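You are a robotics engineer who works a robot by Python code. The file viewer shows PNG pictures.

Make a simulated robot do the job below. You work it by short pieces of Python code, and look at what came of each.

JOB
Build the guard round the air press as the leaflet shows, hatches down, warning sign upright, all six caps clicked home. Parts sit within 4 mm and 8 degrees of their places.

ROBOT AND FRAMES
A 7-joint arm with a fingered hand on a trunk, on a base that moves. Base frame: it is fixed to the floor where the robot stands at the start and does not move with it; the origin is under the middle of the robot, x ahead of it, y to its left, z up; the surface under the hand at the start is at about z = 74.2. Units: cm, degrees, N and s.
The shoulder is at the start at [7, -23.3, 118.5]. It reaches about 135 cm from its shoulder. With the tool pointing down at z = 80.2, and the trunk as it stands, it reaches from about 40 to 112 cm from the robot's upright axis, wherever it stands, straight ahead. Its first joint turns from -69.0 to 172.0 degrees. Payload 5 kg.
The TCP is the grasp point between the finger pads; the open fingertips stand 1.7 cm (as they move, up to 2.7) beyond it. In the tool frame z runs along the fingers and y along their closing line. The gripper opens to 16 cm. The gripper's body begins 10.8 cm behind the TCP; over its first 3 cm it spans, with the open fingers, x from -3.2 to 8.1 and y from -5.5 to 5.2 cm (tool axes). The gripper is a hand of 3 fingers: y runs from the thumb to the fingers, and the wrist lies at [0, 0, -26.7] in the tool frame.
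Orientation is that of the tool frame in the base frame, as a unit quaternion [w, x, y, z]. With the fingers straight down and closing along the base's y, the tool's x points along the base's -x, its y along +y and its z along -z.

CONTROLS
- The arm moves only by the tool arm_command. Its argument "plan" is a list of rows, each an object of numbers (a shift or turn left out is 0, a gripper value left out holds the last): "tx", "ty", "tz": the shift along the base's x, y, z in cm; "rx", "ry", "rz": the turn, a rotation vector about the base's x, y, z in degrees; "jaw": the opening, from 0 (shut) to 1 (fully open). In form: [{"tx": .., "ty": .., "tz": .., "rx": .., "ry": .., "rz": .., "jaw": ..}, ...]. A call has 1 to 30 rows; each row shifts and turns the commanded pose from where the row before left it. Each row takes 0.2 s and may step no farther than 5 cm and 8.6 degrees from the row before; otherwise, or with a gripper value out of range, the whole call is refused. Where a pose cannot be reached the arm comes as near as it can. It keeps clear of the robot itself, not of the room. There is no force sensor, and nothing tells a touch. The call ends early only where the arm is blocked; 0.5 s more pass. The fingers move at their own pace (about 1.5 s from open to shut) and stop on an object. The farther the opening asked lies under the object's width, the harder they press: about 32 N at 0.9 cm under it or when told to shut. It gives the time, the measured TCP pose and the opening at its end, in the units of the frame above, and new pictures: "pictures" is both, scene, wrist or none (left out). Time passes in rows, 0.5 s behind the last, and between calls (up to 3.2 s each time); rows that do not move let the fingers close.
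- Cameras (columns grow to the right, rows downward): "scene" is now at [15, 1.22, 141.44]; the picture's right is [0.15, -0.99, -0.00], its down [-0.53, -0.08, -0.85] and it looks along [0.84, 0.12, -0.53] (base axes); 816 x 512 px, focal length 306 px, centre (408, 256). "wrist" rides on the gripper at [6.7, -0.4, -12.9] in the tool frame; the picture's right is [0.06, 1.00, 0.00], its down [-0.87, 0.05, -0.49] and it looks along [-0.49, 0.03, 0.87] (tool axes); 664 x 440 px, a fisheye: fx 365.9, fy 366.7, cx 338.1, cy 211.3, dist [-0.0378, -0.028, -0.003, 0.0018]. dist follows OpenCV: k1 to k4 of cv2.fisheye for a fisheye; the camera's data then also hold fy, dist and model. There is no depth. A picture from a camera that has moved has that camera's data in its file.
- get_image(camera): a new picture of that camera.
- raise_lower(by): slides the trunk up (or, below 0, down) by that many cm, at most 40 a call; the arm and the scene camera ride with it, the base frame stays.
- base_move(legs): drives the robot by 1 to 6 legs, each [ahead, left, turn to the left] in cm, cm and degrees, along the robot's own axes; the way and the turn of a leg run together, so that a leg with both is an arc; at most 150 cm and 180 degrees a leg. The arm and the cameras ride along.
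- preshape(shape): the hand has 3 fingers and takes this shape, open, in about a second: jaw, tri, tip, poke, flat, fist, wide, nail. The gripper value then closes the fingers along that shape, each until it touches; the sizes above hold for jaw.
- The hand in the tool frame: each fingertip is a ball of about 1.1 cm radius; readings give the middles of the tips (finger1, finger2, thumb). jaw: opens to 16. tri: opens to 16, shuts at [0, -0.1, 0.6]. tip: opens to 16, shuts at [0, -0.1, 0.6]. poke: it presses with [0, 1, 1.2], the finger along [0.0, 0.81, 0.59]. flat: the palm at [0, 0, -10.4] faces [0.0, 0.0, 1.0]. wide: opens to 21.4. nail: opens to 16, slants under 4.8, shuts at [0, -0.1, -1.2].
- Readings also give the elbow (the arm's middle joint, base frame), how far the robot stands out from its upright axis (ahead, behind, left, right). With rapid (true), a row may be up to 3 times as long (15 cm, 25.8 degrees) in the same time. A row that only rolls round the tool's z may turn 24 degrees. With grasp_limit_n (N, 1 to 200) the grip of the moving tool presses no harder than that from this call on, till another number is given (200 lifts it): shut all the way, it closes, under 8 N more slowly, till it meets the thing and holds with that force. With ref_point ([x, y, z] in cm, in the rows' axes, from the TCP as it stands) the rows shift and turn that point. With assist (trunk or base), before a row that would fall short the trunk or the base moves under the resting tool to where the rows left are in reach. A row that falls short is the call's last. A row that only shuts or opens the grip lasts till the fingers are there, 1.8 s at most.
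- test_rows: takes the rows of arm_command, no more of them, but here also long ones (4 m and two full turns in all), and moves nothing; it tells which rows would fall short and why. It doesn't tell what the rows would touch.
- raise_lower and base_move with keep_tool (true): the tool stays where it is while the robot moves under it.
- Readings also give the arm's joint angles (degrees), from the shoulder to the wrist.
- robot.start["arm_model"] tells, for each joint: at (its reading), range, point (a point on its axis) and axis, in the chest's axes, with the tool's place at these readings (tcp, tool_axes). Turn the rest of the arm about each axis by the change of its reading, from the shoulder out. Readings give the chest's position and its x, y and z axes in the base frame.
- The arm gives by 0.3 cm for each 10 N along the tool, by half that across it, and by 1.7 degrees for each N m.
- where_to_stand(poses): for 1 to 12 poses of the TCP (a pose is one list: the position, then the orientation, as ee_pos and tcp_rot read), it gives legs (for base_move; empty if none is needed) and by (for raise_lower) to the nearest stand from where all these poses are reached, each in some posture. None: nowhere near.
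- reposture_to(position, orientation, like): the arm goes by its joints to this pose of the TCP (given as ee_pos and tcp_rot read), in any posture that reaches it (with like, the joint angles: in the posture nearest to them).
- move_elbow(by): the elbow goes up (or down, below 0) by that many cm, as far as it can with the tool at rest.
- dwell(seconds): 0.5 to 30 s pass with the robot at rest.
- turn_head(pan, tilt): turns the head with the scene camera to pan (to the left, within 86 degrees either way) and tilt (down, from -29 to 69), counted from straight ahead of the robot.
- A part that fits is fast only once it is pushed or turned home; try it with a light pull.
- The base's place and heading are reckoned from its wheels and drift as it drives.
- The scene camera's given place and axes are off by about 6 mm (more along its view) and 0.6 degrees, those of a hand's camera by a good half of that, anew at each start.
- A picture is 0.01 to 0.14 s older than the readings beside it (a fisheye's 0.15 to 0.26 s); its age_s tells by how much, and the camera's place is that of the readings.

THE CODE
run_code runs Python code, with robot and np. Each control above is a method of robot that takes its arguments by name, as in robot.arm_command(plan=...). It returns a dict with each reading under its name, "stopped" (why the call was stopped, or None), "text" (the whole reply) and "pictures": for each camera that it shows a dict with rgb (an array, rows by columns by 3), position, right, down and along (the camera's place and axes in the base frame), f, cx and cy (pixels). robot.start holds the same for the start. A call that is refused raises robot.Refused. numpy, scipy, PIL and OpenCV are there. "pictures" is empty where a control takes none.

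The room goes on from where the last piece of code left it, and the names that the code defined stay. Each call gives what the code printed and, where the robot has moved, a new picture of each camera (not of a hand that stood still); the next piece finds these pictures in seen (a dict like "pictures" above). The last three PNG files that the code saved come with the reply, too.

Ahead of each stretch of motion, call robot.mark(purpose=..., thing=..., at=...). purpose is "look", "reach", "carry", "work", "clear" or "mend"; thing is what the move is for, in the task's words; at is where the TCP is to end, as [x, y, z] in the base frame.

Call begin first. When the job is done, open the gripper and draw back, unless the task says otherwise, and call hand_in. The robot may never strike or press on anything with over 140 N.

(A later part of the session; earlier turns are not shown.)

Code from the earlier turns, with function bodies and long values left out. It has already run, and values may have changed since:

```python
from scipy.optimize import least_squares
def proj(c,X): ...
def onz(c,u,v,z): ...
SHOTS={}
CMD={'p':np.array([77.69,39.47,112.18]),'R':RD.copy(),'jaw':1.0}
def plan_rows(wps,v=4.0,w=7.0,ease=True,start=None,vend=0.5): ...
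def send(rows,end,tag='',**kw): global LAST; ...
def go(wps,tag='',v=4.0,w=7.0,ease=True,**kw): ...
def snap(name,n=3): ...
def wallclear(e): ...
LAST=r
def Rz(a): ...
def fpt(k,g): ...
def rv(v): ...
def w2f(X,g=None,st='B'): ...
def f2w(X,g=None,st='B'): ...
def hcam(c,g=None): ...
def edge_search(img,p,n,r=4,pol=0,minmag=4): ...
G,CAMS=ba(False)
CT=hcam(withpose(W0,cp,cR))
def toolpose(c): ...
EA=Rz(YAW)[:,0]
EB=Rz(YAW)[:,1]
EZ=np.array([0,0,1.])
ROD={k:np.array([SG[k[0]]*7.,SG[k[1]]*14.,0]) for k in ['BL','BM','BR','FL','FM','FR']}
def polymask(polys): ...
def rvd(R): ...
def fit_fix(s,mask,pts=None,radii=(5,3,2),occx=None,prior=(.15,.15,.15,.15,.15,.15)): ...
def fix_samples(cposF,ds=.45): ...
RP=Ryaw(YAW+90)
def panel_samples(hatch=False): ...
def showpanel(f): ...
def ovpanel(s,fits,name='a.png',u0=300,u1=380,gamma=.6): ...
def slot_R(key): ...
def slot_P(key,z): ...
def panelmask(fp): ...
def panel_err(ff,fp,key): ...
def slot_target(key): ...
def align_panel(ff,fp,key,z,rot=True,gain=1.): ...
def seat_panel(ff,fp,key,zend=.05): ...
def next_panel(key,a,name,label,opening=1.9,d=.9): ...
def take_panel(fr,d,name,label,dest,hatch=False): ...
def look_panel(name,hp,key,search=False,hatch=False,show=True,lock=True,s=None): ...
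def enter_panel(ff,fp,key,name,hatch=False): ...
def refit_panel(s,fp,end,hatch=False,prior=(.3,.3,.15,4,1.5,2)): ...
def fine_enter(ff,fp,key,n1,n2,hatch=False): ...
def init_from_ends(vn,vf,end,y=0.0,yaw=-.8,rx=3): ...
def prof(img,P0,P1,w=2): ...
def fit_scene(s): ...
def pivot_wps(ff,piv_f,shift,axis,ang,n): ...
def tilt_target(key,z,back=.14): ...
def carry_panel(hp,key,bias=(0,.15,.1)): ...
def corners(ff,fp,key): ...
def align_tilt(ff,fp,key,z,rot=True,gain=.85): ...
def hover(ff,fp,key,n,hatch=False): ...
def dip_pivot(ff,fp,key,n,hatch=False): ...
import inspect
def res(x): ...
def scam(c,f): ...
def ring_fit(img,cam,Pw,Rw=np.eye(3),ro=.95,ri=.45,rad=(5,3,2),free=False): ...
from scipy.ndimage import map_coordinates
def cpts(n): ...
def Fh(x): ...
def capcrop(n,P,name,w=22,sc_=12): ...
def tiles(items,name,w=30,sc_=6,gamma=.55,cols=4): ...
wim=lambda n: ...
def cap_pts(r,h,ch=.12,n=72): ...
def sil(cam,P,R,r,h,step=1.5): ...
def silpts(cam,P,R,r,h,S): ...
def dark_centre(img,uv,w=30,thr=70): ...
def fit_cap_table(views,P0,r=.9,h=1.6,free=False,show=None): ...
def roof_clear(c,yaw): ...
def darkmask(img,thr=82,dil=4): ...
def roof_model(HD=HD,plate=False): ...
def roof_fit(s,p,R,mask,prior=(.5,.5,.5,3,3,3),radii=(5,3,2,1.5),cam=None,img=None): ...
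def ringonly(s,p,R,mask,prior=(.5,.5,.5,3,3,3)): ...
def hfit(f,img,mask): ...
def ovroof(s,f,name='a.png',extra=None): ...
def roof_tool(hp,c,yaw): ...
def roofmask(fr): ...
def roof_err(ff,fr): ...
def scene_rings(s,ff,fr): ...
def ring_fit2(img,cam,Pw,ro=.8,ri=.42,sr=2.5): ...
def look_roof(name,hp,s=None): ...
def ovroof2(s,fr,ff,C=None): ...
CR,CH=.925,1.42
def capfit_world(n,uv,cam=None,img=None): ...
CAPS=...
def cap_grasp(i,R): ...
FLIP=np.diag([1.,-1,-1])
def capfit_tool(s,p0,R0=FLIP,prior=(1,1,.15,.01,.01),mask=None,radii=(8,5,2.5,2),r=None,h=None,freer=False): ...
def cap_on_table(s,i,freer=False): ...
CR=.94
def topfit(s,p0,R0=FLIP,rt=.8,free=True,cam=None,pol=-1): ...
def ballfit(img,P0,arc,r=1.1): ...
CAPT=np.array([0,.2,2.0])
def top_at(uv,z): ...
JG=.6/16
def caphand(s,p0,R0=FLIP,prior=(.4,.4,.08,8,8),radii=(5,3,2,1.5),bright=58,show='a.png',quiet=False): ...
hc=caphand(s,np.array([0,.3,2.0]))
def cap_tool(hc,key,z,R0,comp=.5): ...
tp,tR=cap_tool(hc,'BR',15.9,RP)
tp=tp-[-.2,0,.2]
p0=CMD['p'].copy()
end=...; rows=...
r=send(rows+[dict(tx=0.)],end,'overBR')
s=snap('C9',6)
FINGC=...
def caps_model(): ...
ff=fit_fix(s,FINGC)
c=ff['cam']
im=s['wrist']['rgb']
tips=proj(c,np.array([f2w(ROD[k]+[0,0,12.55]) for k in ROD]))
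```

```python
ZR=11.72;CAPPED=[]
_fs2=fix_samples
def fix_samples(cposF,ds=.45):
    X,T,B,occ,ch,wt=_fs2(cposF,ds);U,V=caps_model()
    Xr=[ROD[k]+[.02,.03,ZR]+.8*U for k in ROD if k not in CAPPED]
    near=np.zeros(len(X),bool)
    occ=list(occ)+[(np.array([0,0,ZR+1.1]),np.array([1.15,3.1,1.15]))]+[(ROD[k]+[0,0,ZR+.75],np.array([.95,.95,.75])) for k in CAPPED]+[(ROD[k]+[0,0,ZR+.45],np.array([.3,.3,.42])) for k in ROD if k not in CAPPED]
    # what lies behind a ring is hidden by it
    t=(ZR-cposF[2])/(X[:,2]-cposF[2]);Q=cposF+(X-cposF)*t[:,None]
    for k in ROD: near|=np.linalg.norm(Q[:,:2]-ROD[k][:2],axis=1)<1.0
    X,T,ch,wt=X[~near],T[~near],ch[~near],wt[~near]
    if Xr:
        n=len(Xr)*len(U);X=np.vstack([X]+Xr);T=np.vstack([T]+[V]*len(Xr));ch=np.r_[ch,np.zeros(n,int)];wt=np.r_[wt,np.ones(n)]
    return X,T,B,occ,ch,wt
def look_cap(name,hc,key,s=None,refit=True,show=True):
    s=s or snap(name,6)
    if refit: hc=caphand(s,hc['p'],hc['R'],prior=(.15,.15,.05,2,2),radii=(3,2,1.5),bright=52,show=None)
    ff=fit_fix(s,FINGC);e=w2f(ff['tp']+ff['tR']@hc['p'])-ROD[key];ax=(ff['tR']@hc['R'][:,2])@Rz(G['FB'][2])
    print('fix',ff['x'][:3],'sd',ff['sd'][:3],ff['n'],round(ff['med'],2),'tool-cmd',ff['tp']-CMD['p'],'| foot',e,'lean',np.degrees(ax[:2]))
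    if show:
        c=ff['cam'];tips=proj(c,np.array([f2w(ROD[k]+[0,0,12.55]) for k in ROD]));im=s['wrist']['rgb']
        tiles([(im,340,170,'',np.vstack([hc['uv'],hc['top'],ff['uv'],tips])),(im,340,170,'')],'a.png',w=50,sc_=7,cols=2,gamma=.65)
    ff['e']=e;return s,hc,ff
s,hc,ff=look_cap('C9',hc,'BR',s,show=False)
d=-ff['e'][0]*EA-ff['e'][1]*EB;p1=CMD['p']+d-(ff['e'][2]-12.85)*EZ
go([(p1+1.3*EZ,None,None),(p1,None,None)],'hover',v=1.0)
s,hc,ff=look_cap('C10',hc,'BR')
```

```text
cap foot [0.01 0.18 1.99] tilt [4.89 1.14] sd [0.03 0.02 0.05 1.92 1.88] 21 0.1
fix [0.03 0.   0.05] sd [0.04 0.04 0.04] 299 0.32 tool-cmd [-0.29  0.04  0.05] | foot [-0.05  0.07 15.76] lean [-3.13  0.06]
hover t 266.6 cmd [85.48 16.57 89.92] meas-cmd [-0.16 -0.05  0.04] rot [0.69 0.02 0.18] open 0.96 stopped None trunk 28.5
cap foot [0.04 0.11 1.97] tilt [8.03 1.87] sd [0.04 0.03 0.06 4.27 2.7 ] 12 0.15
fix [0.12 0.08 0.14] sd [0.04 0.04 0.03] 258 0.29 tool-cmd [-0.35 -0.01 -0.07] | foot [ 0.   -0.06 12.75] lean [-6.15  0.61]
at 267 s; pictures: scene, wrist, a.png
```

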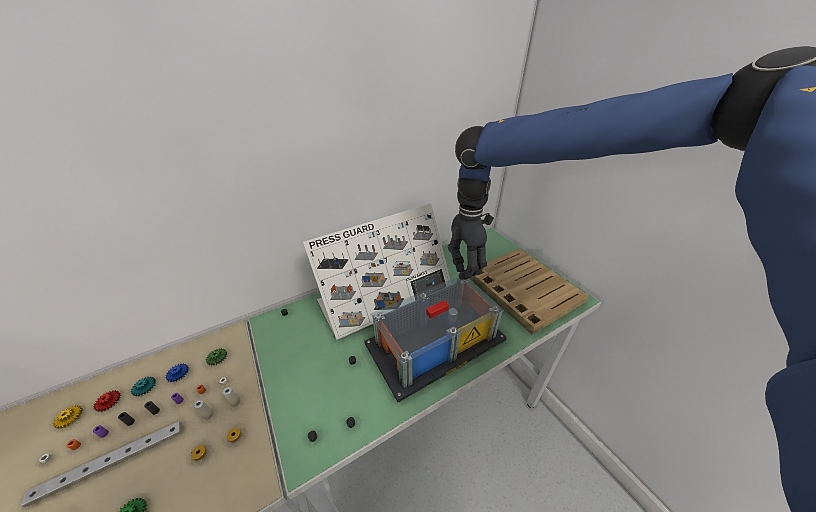

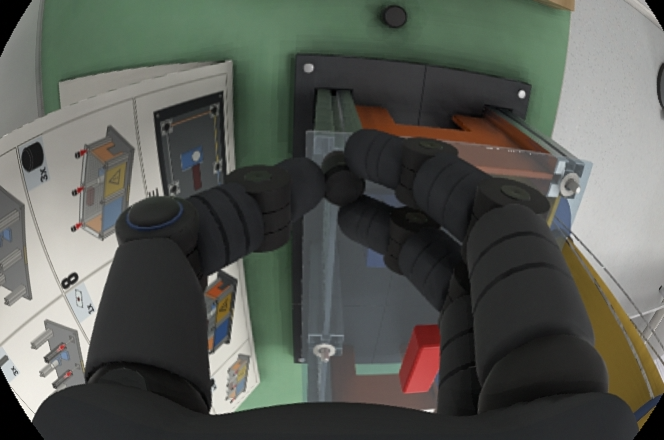

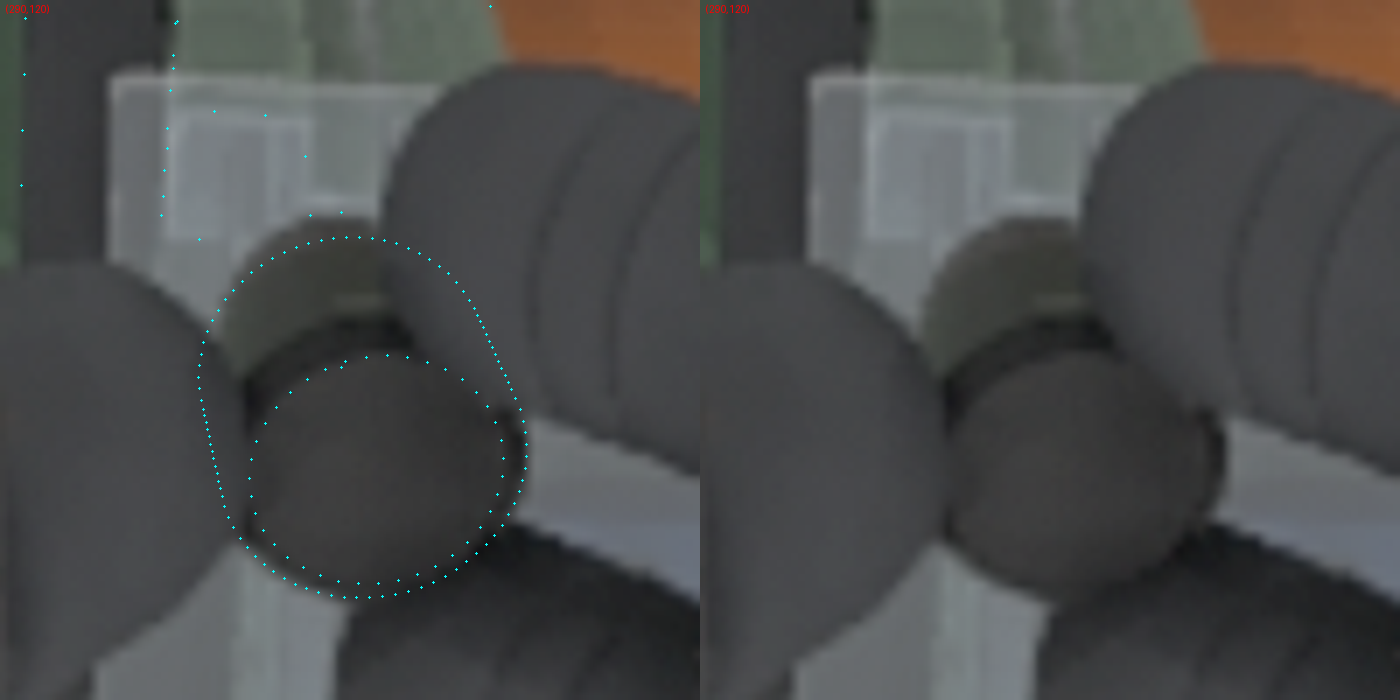

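```python
hc=caphand(SHOTS['C8'],np.array([0,.3,2.0]),show=None)
s,hc,ff=look_cap('C10',hc,'BR',s,refit=False,show=False)
d=-ff['e'][0]*EA-ff['e'][1]*EB;p1=CMD['p']+.9*d
go([(p1-.1*EZ,None,None),(p1-.75*EZ,None,None)],'engage',v=.3,ease=False);print(LAST['fingertips'])
s,hc,ff=look_cap('C11',hc,'BR',refit=False)
```

```text
cap foot [0.01 0.2  1.99] tilt [4.21 0.86] sd [0.06 0.02 0.08 2.97 4.05] 21 0.06
fix [0.12 0.08 0.14] sd [0.04 0.04 0.03] 258 0.29 tool-cmd [-0.35 -0.01 -0.07] | foot [-0.09 -0.03 12.72] lean [-2.34 -0.39]
engage t 267.6 cmd [85.55 16.61 89.17] meas-cmd [-0.12  0.09  0.3 ] rot [0.69 0.02 0.18] open 0.95 stopped None trunk 28.5
[[1.51, 1.49, 0.55], [-1.48, 1.41, 0.51], [0.06, -1.48, 0.39]]
fix [ 0.18  0.1  -0.08] sd [0.04 0.04 0.03] 252 0.28 tool-cmd [-0.4  -0.02  0.15] | foot [-0.06 -0.01 12.19] lean [-2.34 -0.32]
at 268 s; pictures: scene, wrist, a.png
```

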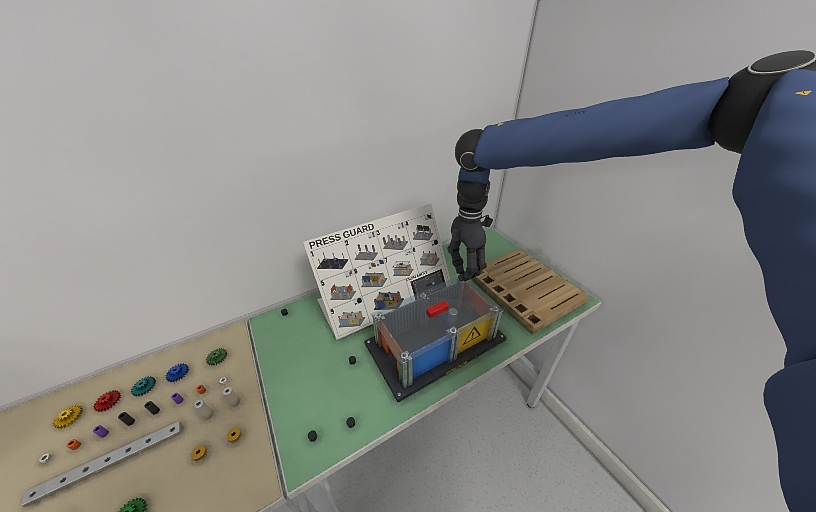

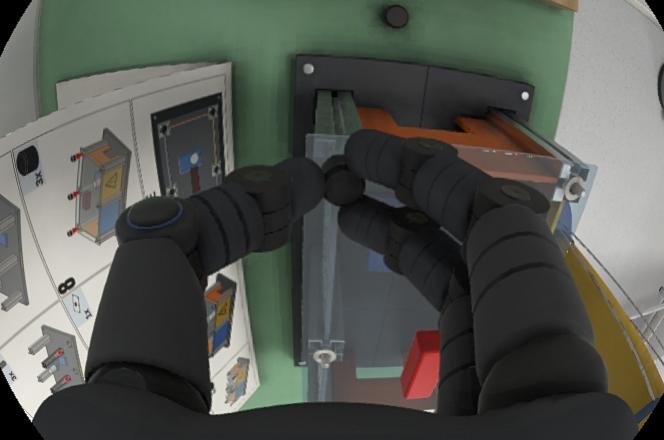

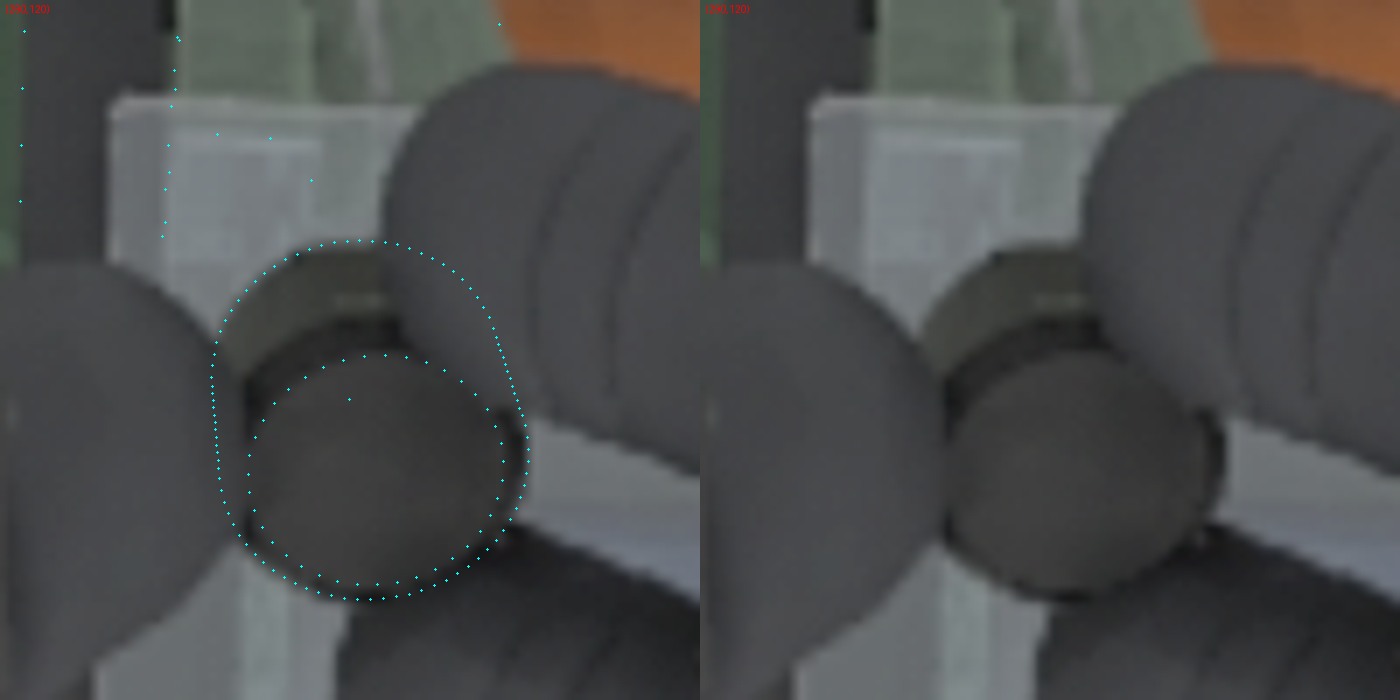

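```python
robot.mark(purpose='work',thing='cap',at=list(CMD['p']-.5*EZ))
go([(CMD['p']-.85*EZ,None,None)],'press',v=.3,ease=False);print(LAST['fingertips'])
s,hc,ff=look_cap('C12',hc,'BR',refit=False)
```

```text
press t 268.4 cmd [85.55 16.61 88.32] meas-cmd [-0.11  0.18  0.48] rot [ 0.61 -0.06  0.02] open 1.0 stopped None trunk 28.5
[[1.51, 1.33, 0.55], [-1.48, 1.41, 0.51], [0.06, -1.48, 0.39]]
fix [0.09 0.19 0.02] sd [0.04 0.04 0.03] 246 0.28 tool-cmd [-0.3   0.02  0.47] | foot [ 0.04  0.01 11.66] lean [-2.34 -0.32]
at 268 s; pictures: scene, wrist, a.png
```

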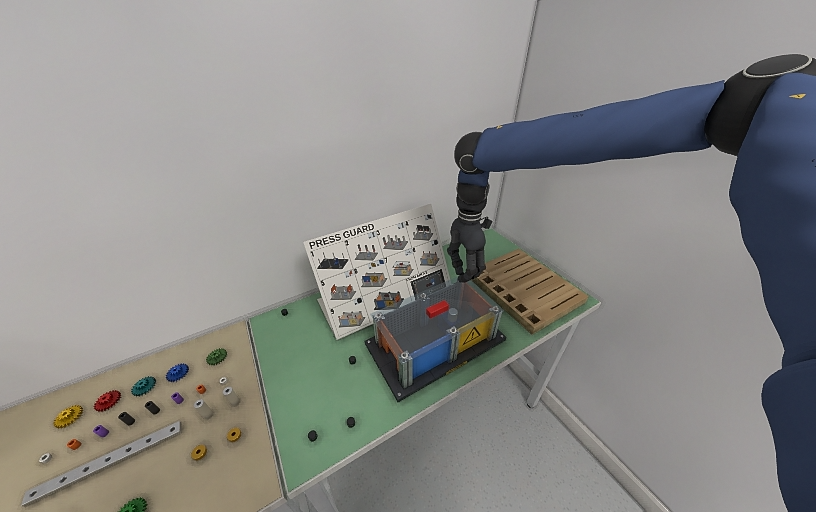

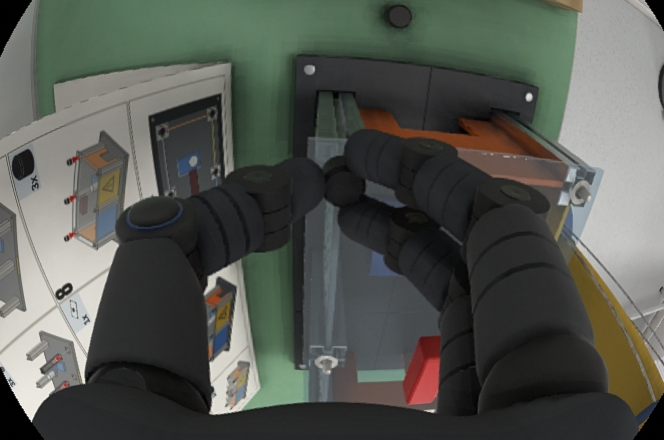

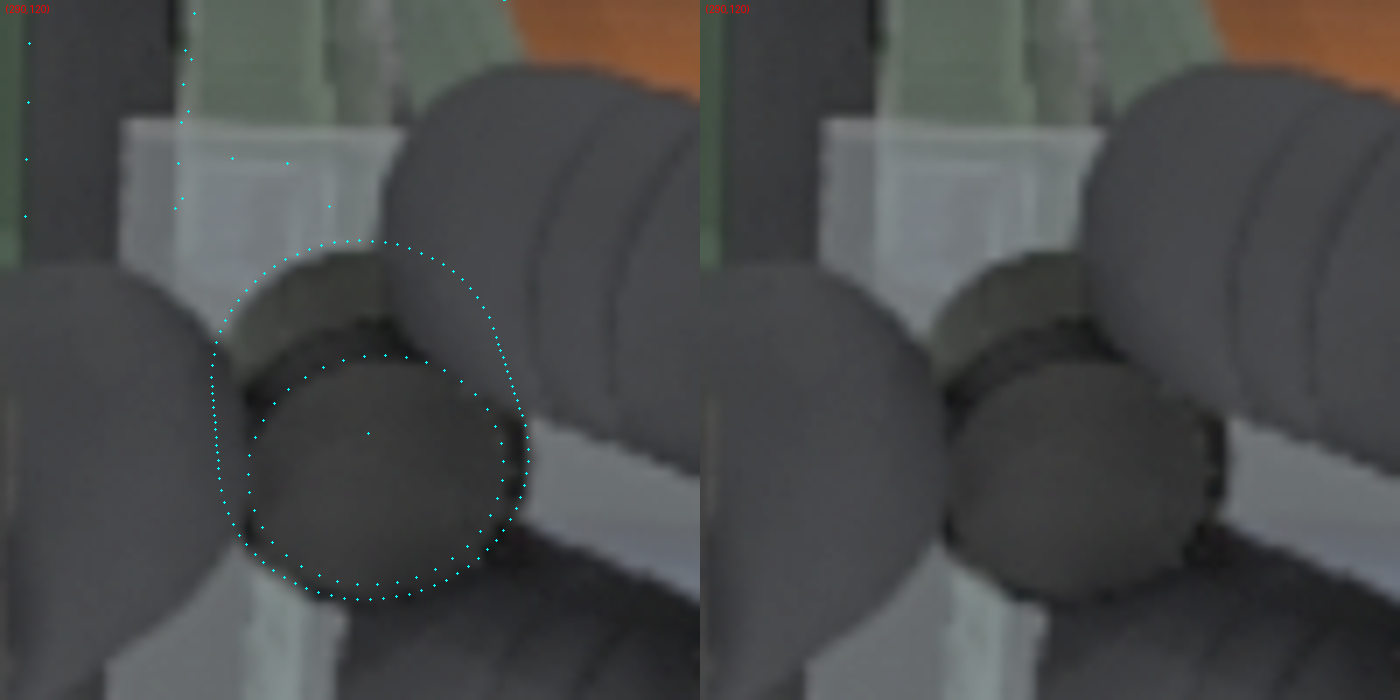

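```python
p0=CMD['p'].copy()
r=send([dict(tz=.3),dict(tz=.15),dict(tz=.2),dict(tz=.2),dict(tz=.2)],dict(p=p0+1.05*EZ),'pull',grasp_limit_n=3.5);print(r['fingertips'])
s,hc,ff=look_cap('C13',hc,'BR',refit=False)
```

```text
pull t 269.6 cmd [85.55 16.61 89.37] meas-cmd [-0.07  0.23  0.24] rot [0.69 0.02 0.18] open 0.91 stopped None trunk 28.5
[[1.57, 1.46, 0.65], [-1.48, 1.29, 0.59], [0.02, -1.64, 0.5]]
fix [0.12 0.17 0.05] sd [0.04 0.04 0.03] 256 0.28 tool-cmd [-0.29  0.04  0.01] | foot [ 0.06  0.03 12.25] lean [-2.36 -0.33]
at 270 s; pictures: scene, wrist, a.png
```

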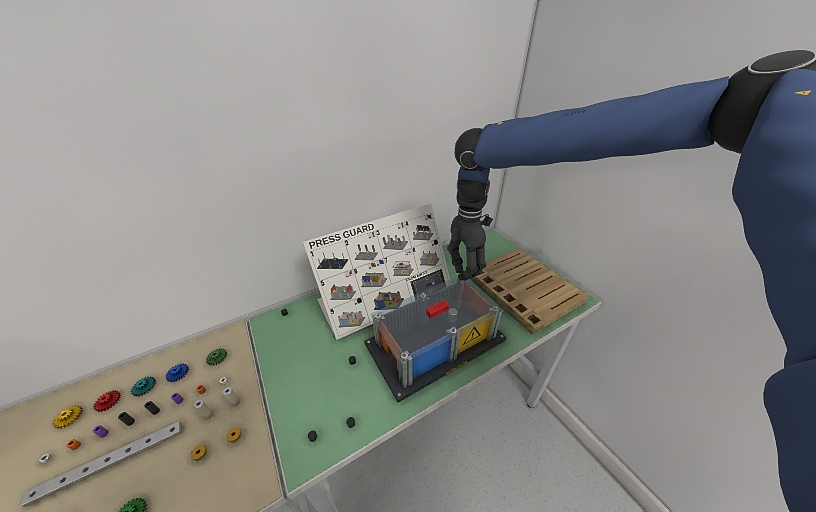

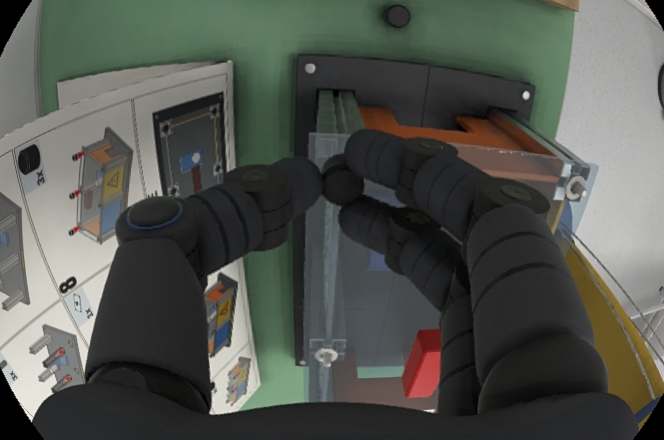

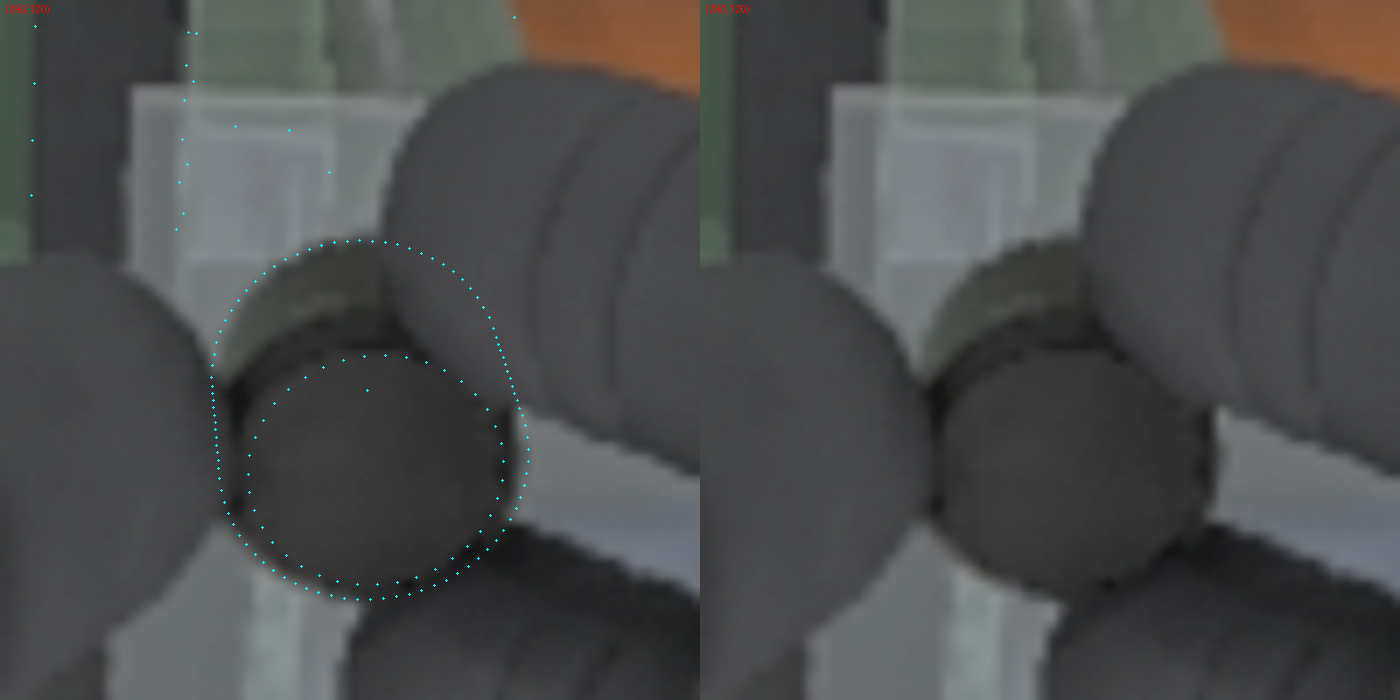

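```python
robot.mark(purpose='work',thing='cap',at=list(CMD['p']))
p0=CMD['p'].copy()
r=send([dict(jaw=1.8/16),dict(tz=.35),dict(tz=.35)],dict(p=p0+.7*EZ,jaw=1.8/16),'loose',grasp_limit_n=200);print(r['fingertips'])
s=snap('C14',6)
ff=fit_fix(s,FINGC);pr=(f2w(ROD['BR']+[0,0,ZR])-ff['tp'])@ff['tR'];print('seat in tool',pr,'tool-cmd',ff['tp']-CMD['p'])
def cap_height(s,ff,key,show='a.png',z0=ZR+.1,bright=52):
    """height of the cap's foot over the roof, the cap taken to sit upright on its rod"""
    img=s['wrist']['rgb'];gm=img.astype(float)[...,1];c=ff['cam'];x=np.array([0,0,z0-ZR]);I=np.eye(3);P=lambda x:f2w(ROD[key]+[x[0],x[1],ZR+x[2]])
    for rad in (5,3,2):
        S=sil(c,P(x),I,CR,CH,step=1.);uv=silpts(c,P(x),I,CR,CH,S);q,ok,mag=edge_search(img,uv,S[3],rad,np.ones(len(uv)),5)
        o=q+2.5*S[3];ok&=map_coordinates(gm,[o[:,1],o[:,0]],order=1)>bright;ok&=np.roll(ok,1)&np.roll(ok,-1)
        s_=least_squares(lambda x:np.r_[((silpts(c,P(x),I,CR,CH,S)-q)*S[3]).sum(1)[ok],x/[.03,.03,1]],x,loss='soft_l1',f_scale=.5);x=s_.x
    uv=silpts(c,P(x),I,CR,CH,S);u,v=uv.mean(0)
    if show: tiles([(img,u,v,'',uv),(img,u,v,'')],show,w=50,sc_=7,cols=2,gamma=.65)
    print(key,'cap offset',x,ok.sum());return x
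cap_height(s,ff,'BR')
```

```text
loose t 271.2 cmd [85.55 16.61 90.07] meas-cmd [-0.25  0.14  0.26] rot [ 0.62 -0.22  0.02] open 1.7 stopped None trunk 28.5
[[1.55, 1.9, 0.57], [-1.51, 1.89, 0.6], [0.03, -2.09, 0.56]]
seat in tool [0.05 0.27 3.18] tool-cmd [-0.24  0.03 -0.03]
BR cap offset [-0.03  0.    0.08] 72
at 271 s; pictures: scene, wrist, a.png
```

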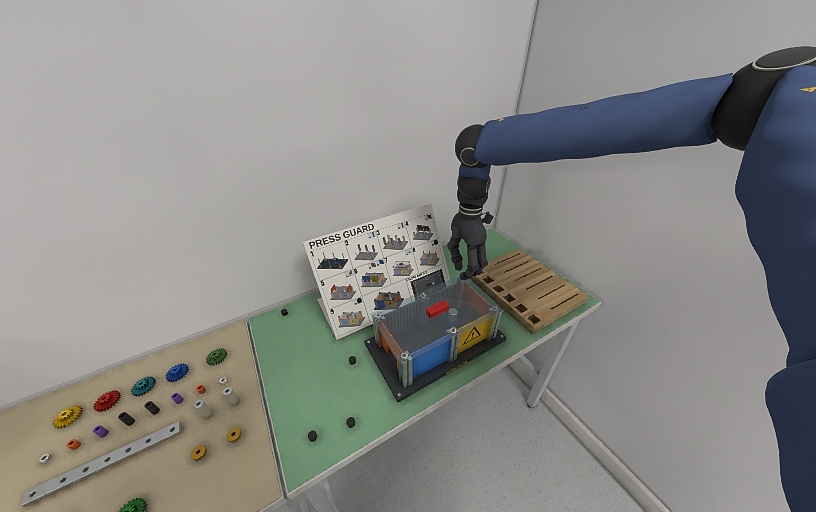

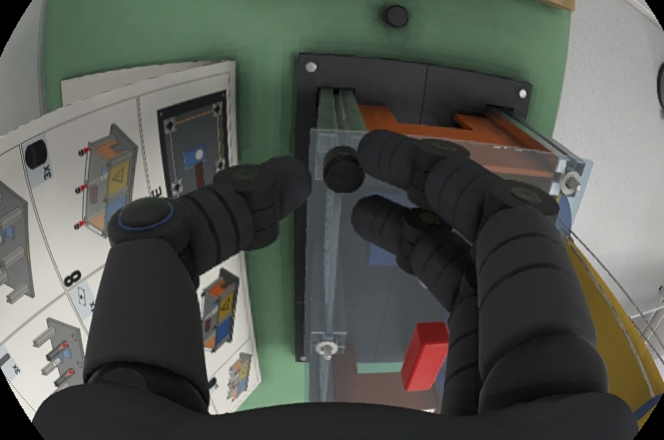

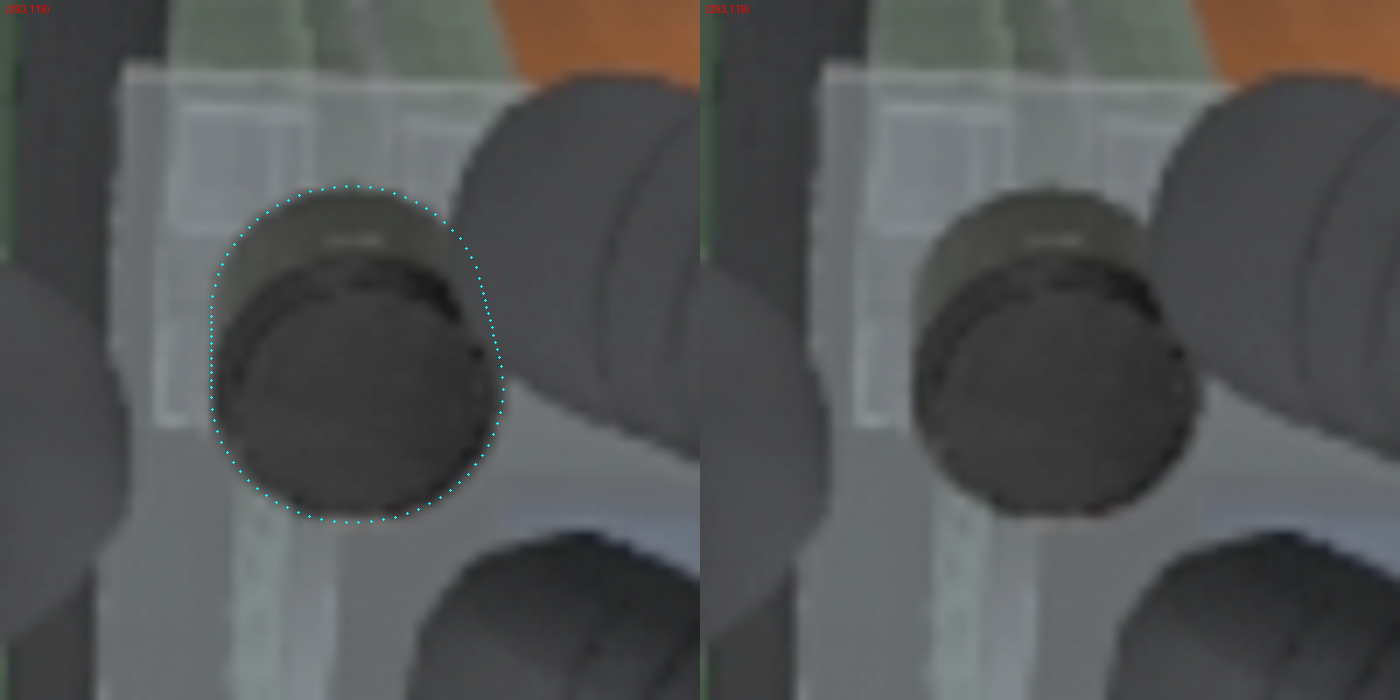

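```python
p0=CMD['p'].copy()
r=send([dict(jaw=0),dict(tz=-.4),dict(tz=-.4),dict(tz=-.35),dict(tz=-.3)],dict(p=p0-1.45*EZ,jaw=0),'click');print(r['fingertips'])
s=snap('C15',6)
ff=fit_fix(s,FINGC);pr=(f2w(ROD['BR']+[0,0,ZR])-ff['tp'])@ff['tR'];print('seat in tool',pr,'tool-cmd',ff['tp']-CMD['p'])
cap_height(s,ff,'BR')
```

```text
click t 272.8 cmd [85.55 16.61 88.62] meas-cmd [-0.07  0.21  1.32] rot [ 0.61 -0.06  0.02] open 0.0 stopped None trunk 28.5
[[1.46, 0.78, 0.58], [-1.54, 0.86, 0.69], [-0.06, -0.37, 0.32]]
seat in tool [0.   0.26 2.96] tool-cmd [-0.25 -0.01  1.2 ]
BR cap offset [-0.    0.01 -0.1 ] 14
at 273 s; pictures: scene, wrist, a.png
```

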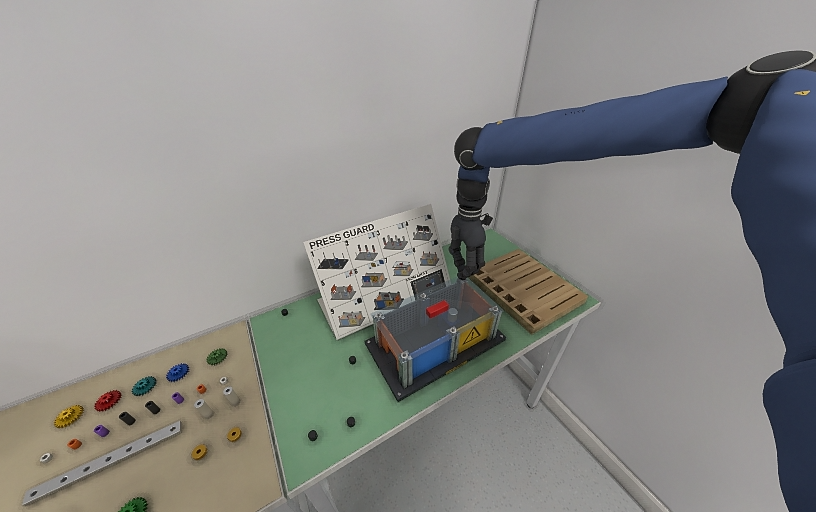

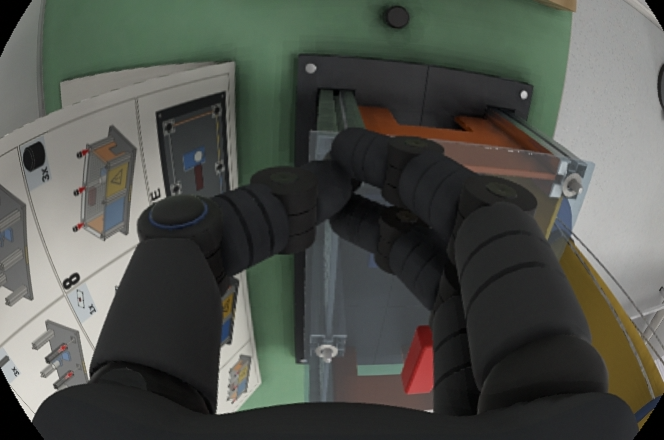

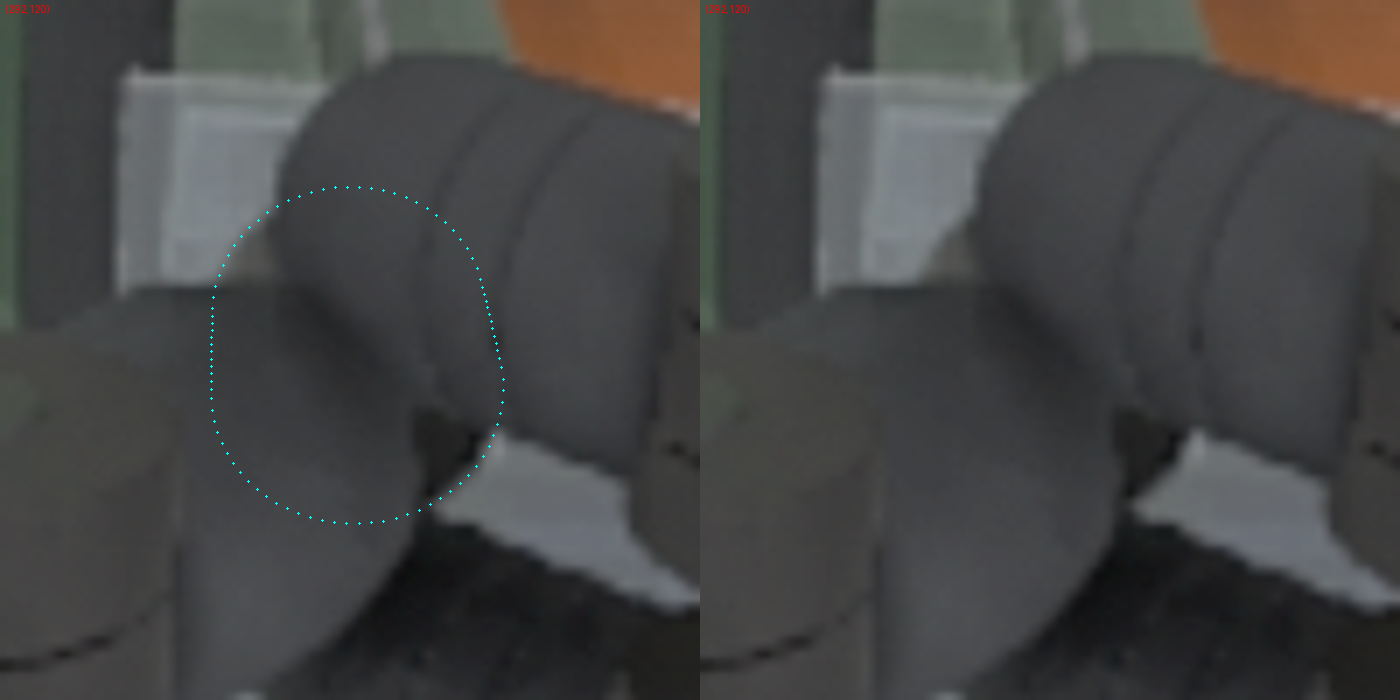

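```python
p0=CMD['p'].copy()
r=send([dict(tz=1.35),dict(jaw=1.9/16),dict(tz=-.7),dict(tz=-.55)],dict(p=p0+.1*EZ,jaw=1.9/16),'reopen');print(r['fingertips'])
s=snap('C16',6)
ff=fit_fix(s,FINGC);pr=(f2w(ROD['BR']+[0,0,ZR])-ff['tp'])@ff['tR'];print('seat in tool',pr,'tool-cmd',ff['tp']-CMD['p'])
cap_height(s,ff,'BR','b.png')
r=send([dict(jaw=JG),dict(jaw=JG),dict(jaw=JG)],dict(jaw=JG),'light',grasp_limit_n=3.5);print(r['fingertips'])
s=snap('C17',6);ff=fit_fix(s,FINGC);pr=(f2w(ROD['BR']+[0,0,ZR])-ff['tp'])@ff['tR'];print('seat in tool',pr,'tool-cmd',ff['tp']-CMD['p'])
cap_height(s,ff,'BR','a.png')
```

```text
reopen t 274.5 cmd [85.55 16.61 88.72] meas-cmd [-0.09  0.06  0.32] rot [ 0.61 -0.06  0.18] open 1.95 stopped None trunk 28.5
[[1.48, 2.07, 0.6], [-1.48, 1.96, 0.66], [0.01, -2.14, 0.51]]
seat in tool [-0.   0.3  2.3] tool-cmd [-0.22 -0.    0.43]
BR cap offset [-0.02  0.01 -0.02] 84
light t 275.7 cmd [85.55 16.61 88.72] meas-cmd [-0.13  0.06  0.33] rot [ 0.61 -0.06  0.18] open 1.0 stopped None trunk 28.5
[[1.45, 1.52, 0.64], [-1.55, 1.48, 0.53], [0.05, -1.52, 0.37]]
seat in tool [0.02 0.23 2.04] tool-cmd [-0.31  0.02  0.18]
BR cap offset [-0.01  0.   -0.01] 35
at 276 s; pictures: scene, wrist, b.png, a.png
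```

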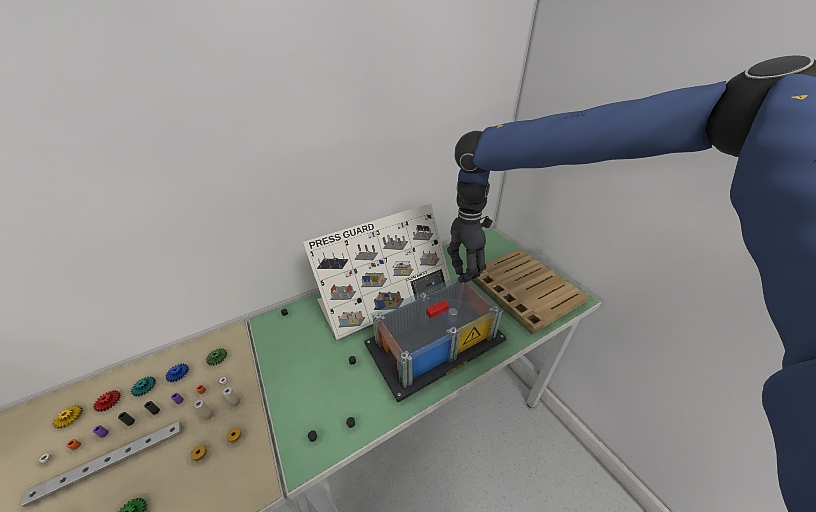

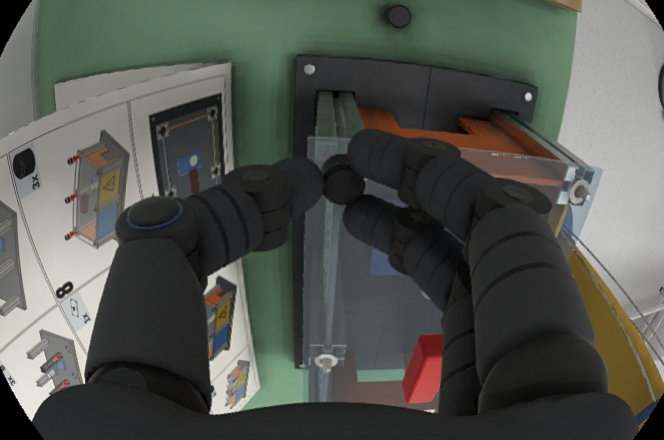

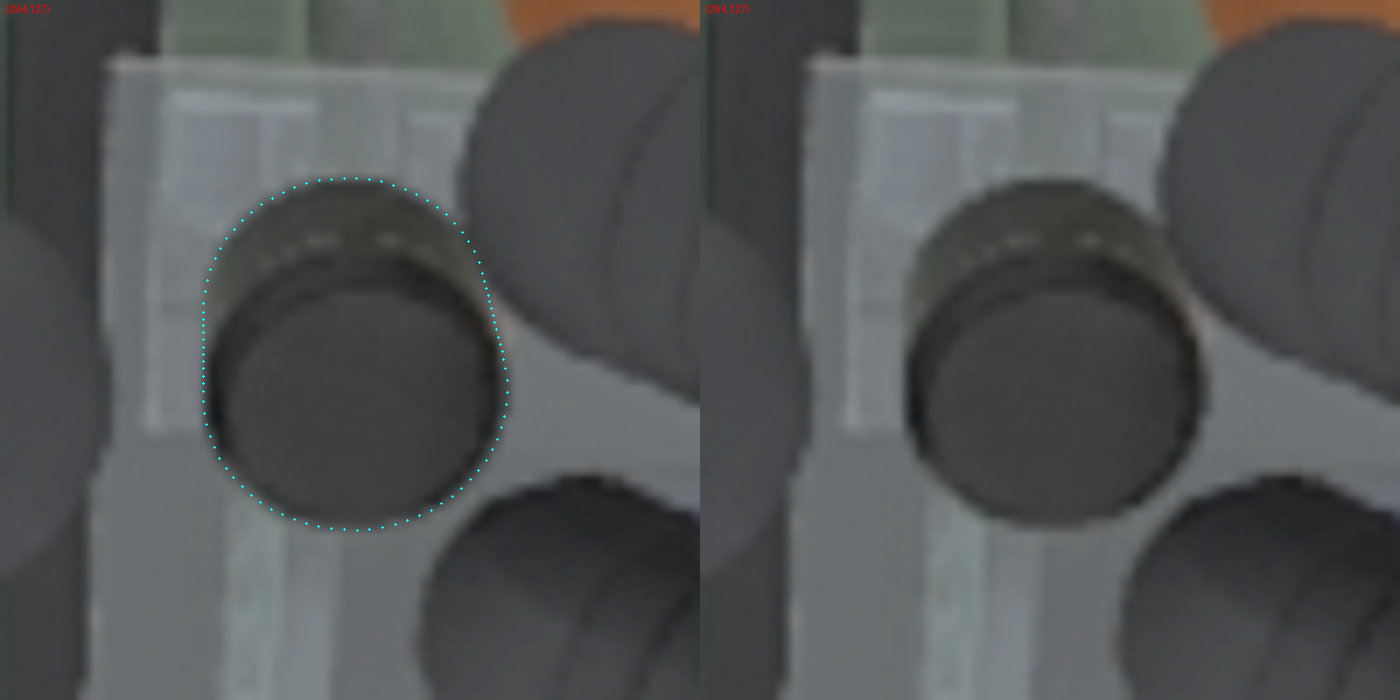

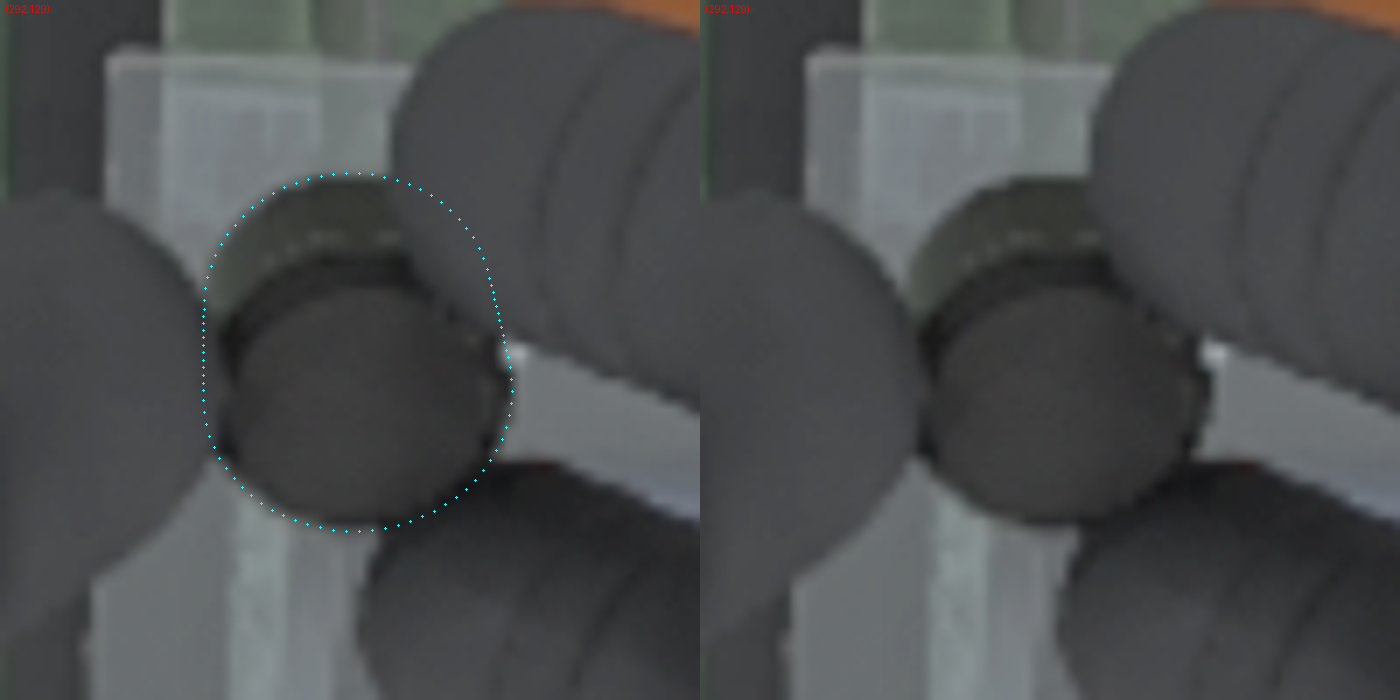

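```python
p0=CMD['p'].copy()
r=send([dict(tz=.2),dict(tz=.2),dict(tz=.2),dict(tz=.3)],dict(p=p0+.9*EZ),'pull');print(r['fingertips'])
s=snap('C18',6);ff=fit_fix(s,FINGC);pr=(f2w(ROD['BR']+[0,0,ZR])-ff['tp'])@ff['tR'];print('seat in tool',pr,'tool-cmd',ff['tp']-CMD['p'])
cap_height(s,ff,'BR','a.png',z0=ZR+.3)
```

```text
pull t 277.0 cmd [85.55 16.61 89.62] meas-cmd [-0.12  0.12  0.15] rot [ 0.77 -0.05  0.09] open 0.8 stopped None trunk 28.5
[[1.54, 1.35, 0.61], [-1.49, 1.27, 0.57], [-0.04, -1.29, 0.36]]
seat in tool [-0.02  0.24  2.84] tool-cmd [-0.27 -0.03  0.08]
BR cap offset [-0.02  0.01 -0.02] 32
at 277 s; pictures: scene, wrist, a.png
```

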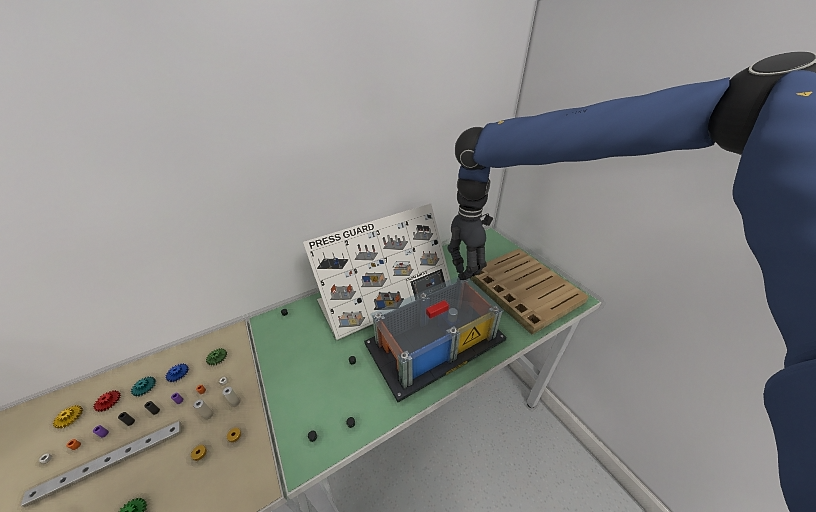

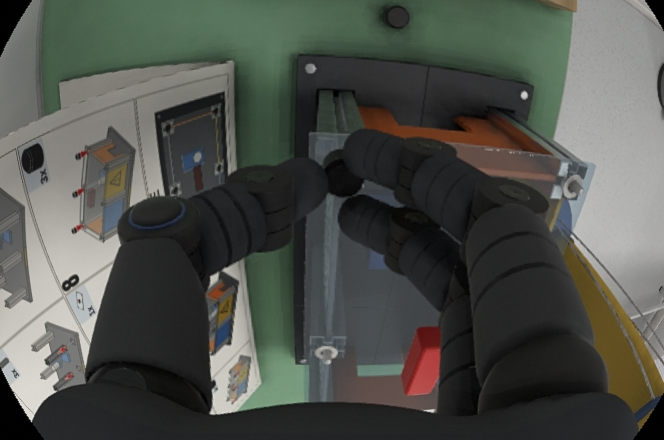

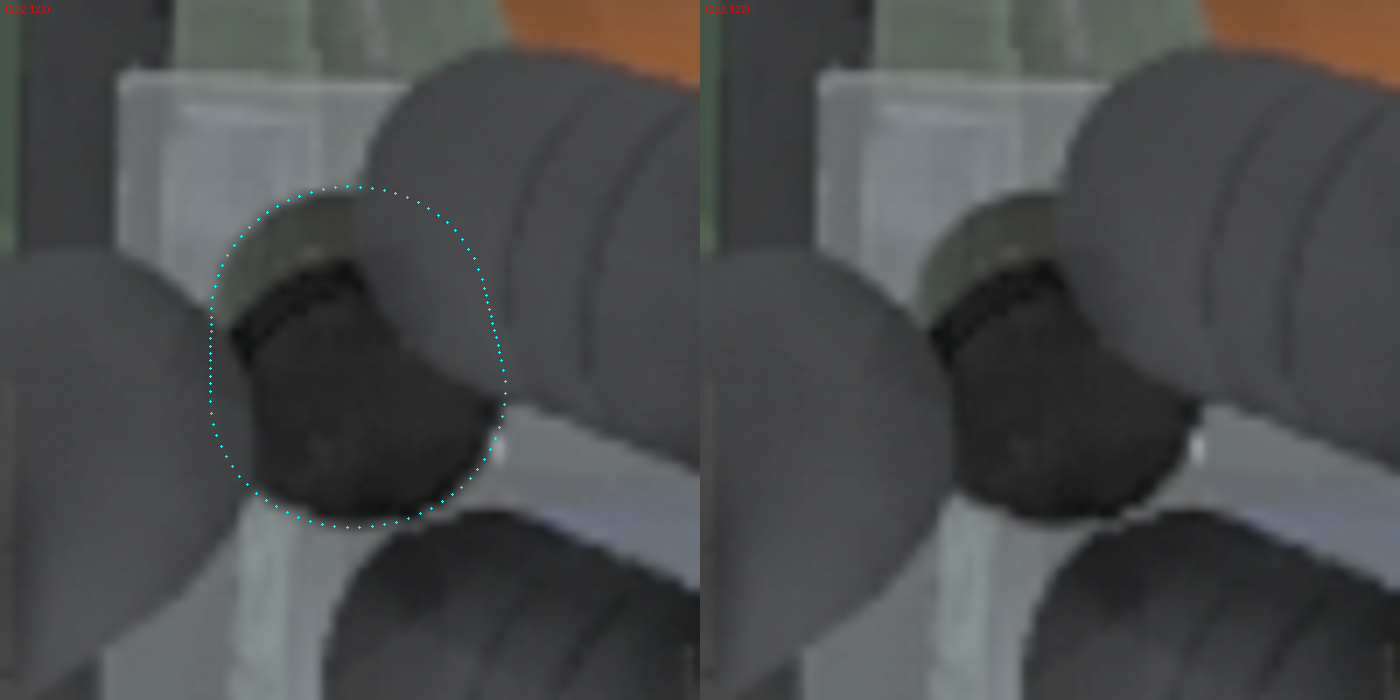

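```python
CAPPED.append('BR')
def cap_grasp(i,R): return f2w(np.r_[CAPS[i],-1.38])-R@CAPT
def settle(rows): return rows+[dict(tx=0.)]
def see_cap(name,i,usefix=True):
    s=snap(name,5);tp,tR=toolpose(hcam(s['wrist']))
    if usefix:
        try:
            ff=fit_fix(s,FINGO);print('fix',ff['x'][:3],ff['sd'][:3],ff['n'],round(ff['med'],2))
            if ff['n']>60 and ff['sd'][2]<.09: tp,tR=ff['tp'],ff['tR']
        except Exception as e: print('no fix',e)
    p=(f2w(np.r_[CAPS[i],-1.38])-tp)@tR
    f=capfit_tool(s,p,tR.T,prior=(1,1,.02,.01,.01),mask=FINGO,radii=(10,6,2.5,2));g=capfit_tool(s,f['p'],tR.T,prior=(1,1,1,.01,.01),mask=FINGO,radii=(2.5,2))
    print('cap pred',p,'found',f['p'],f['n'],round(f['med'],2),'by size',g['p'],'tool-cmd',tp-CMD['p'])
    u,v=f['uv'].mean(0);tiles([(s['wrist']['rgb'],u,v,'',f['uv']),(s['wrist']['rgb'],u,v,'')],'a.png',w=40,sc_=6,cols=2)
    return s,f
FINGO=polymask([[(0,440),(0,405),(40,385),(76,372),(80,300),(92,245),(95,205),(130,192),(165,195),(198,168),(245,160),(270,150),(298,160),(304,190),(272,222),(268,246),(228,256),(192,284),(202,330),(210,405),(330,397),(445,398),(448,316),(405,272),(402,254),(362,230),(360,200),(385,190),(368,165),(370,138),(395,126),(432,136),(465,138),(485,152),(490,172),(520,180),(560,186),(574,215),(574,235),(600,300),(614,385),(664,420),(664,440)]])
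pg=cap_grasp(4,RP)-[-.2,0,.1]
robot.mark(purpose='reach',thing='cap',at=list(pg))
p0=CMD['p'].copy();d=pg-p0;d[2]=0
W=[(p0+1.6*EZ,None,None),(p0+1.9*EZ+.75*d,RP,2.8/16),(p0-2*EZ+d,RP,None),(pg+4*EZ,RP,None)]
rows,end=plan_rows(W,v=3.2,w=8);r=send(settle(rows),end,'precap',grasp_limit_n=10);print(r['fingertips'],wallclear(np.array(r['elbow'])))
s,fc=see_cap('D0',4)
```

```text
precap t 279.0 cmd [82.19  8.69 79.67] meas-cmd [-0.06  0.11  0.13] rot [ 0.65  0.04 -0.06] open 2.72 stopped None trunk 28.5
[[1.57, 2.53, 0.67], [-1.5, 2.5, 0.72], [0.02, -2.6, 0.46]] 29.471037060079336
fix [ 0.08  0.1  -0.03] [0.05 0.07 0.1 ] 29 0.37
cap pred [0.14 0.29 5.9 ] found [0.16 0.14 5.9 ] 82 0.24 by size [0.1  0.14 6.1 ] tool-cmd [-0.12  0.08  0.  ]
at 279 s; pictures: scene, wrist, a.png
```

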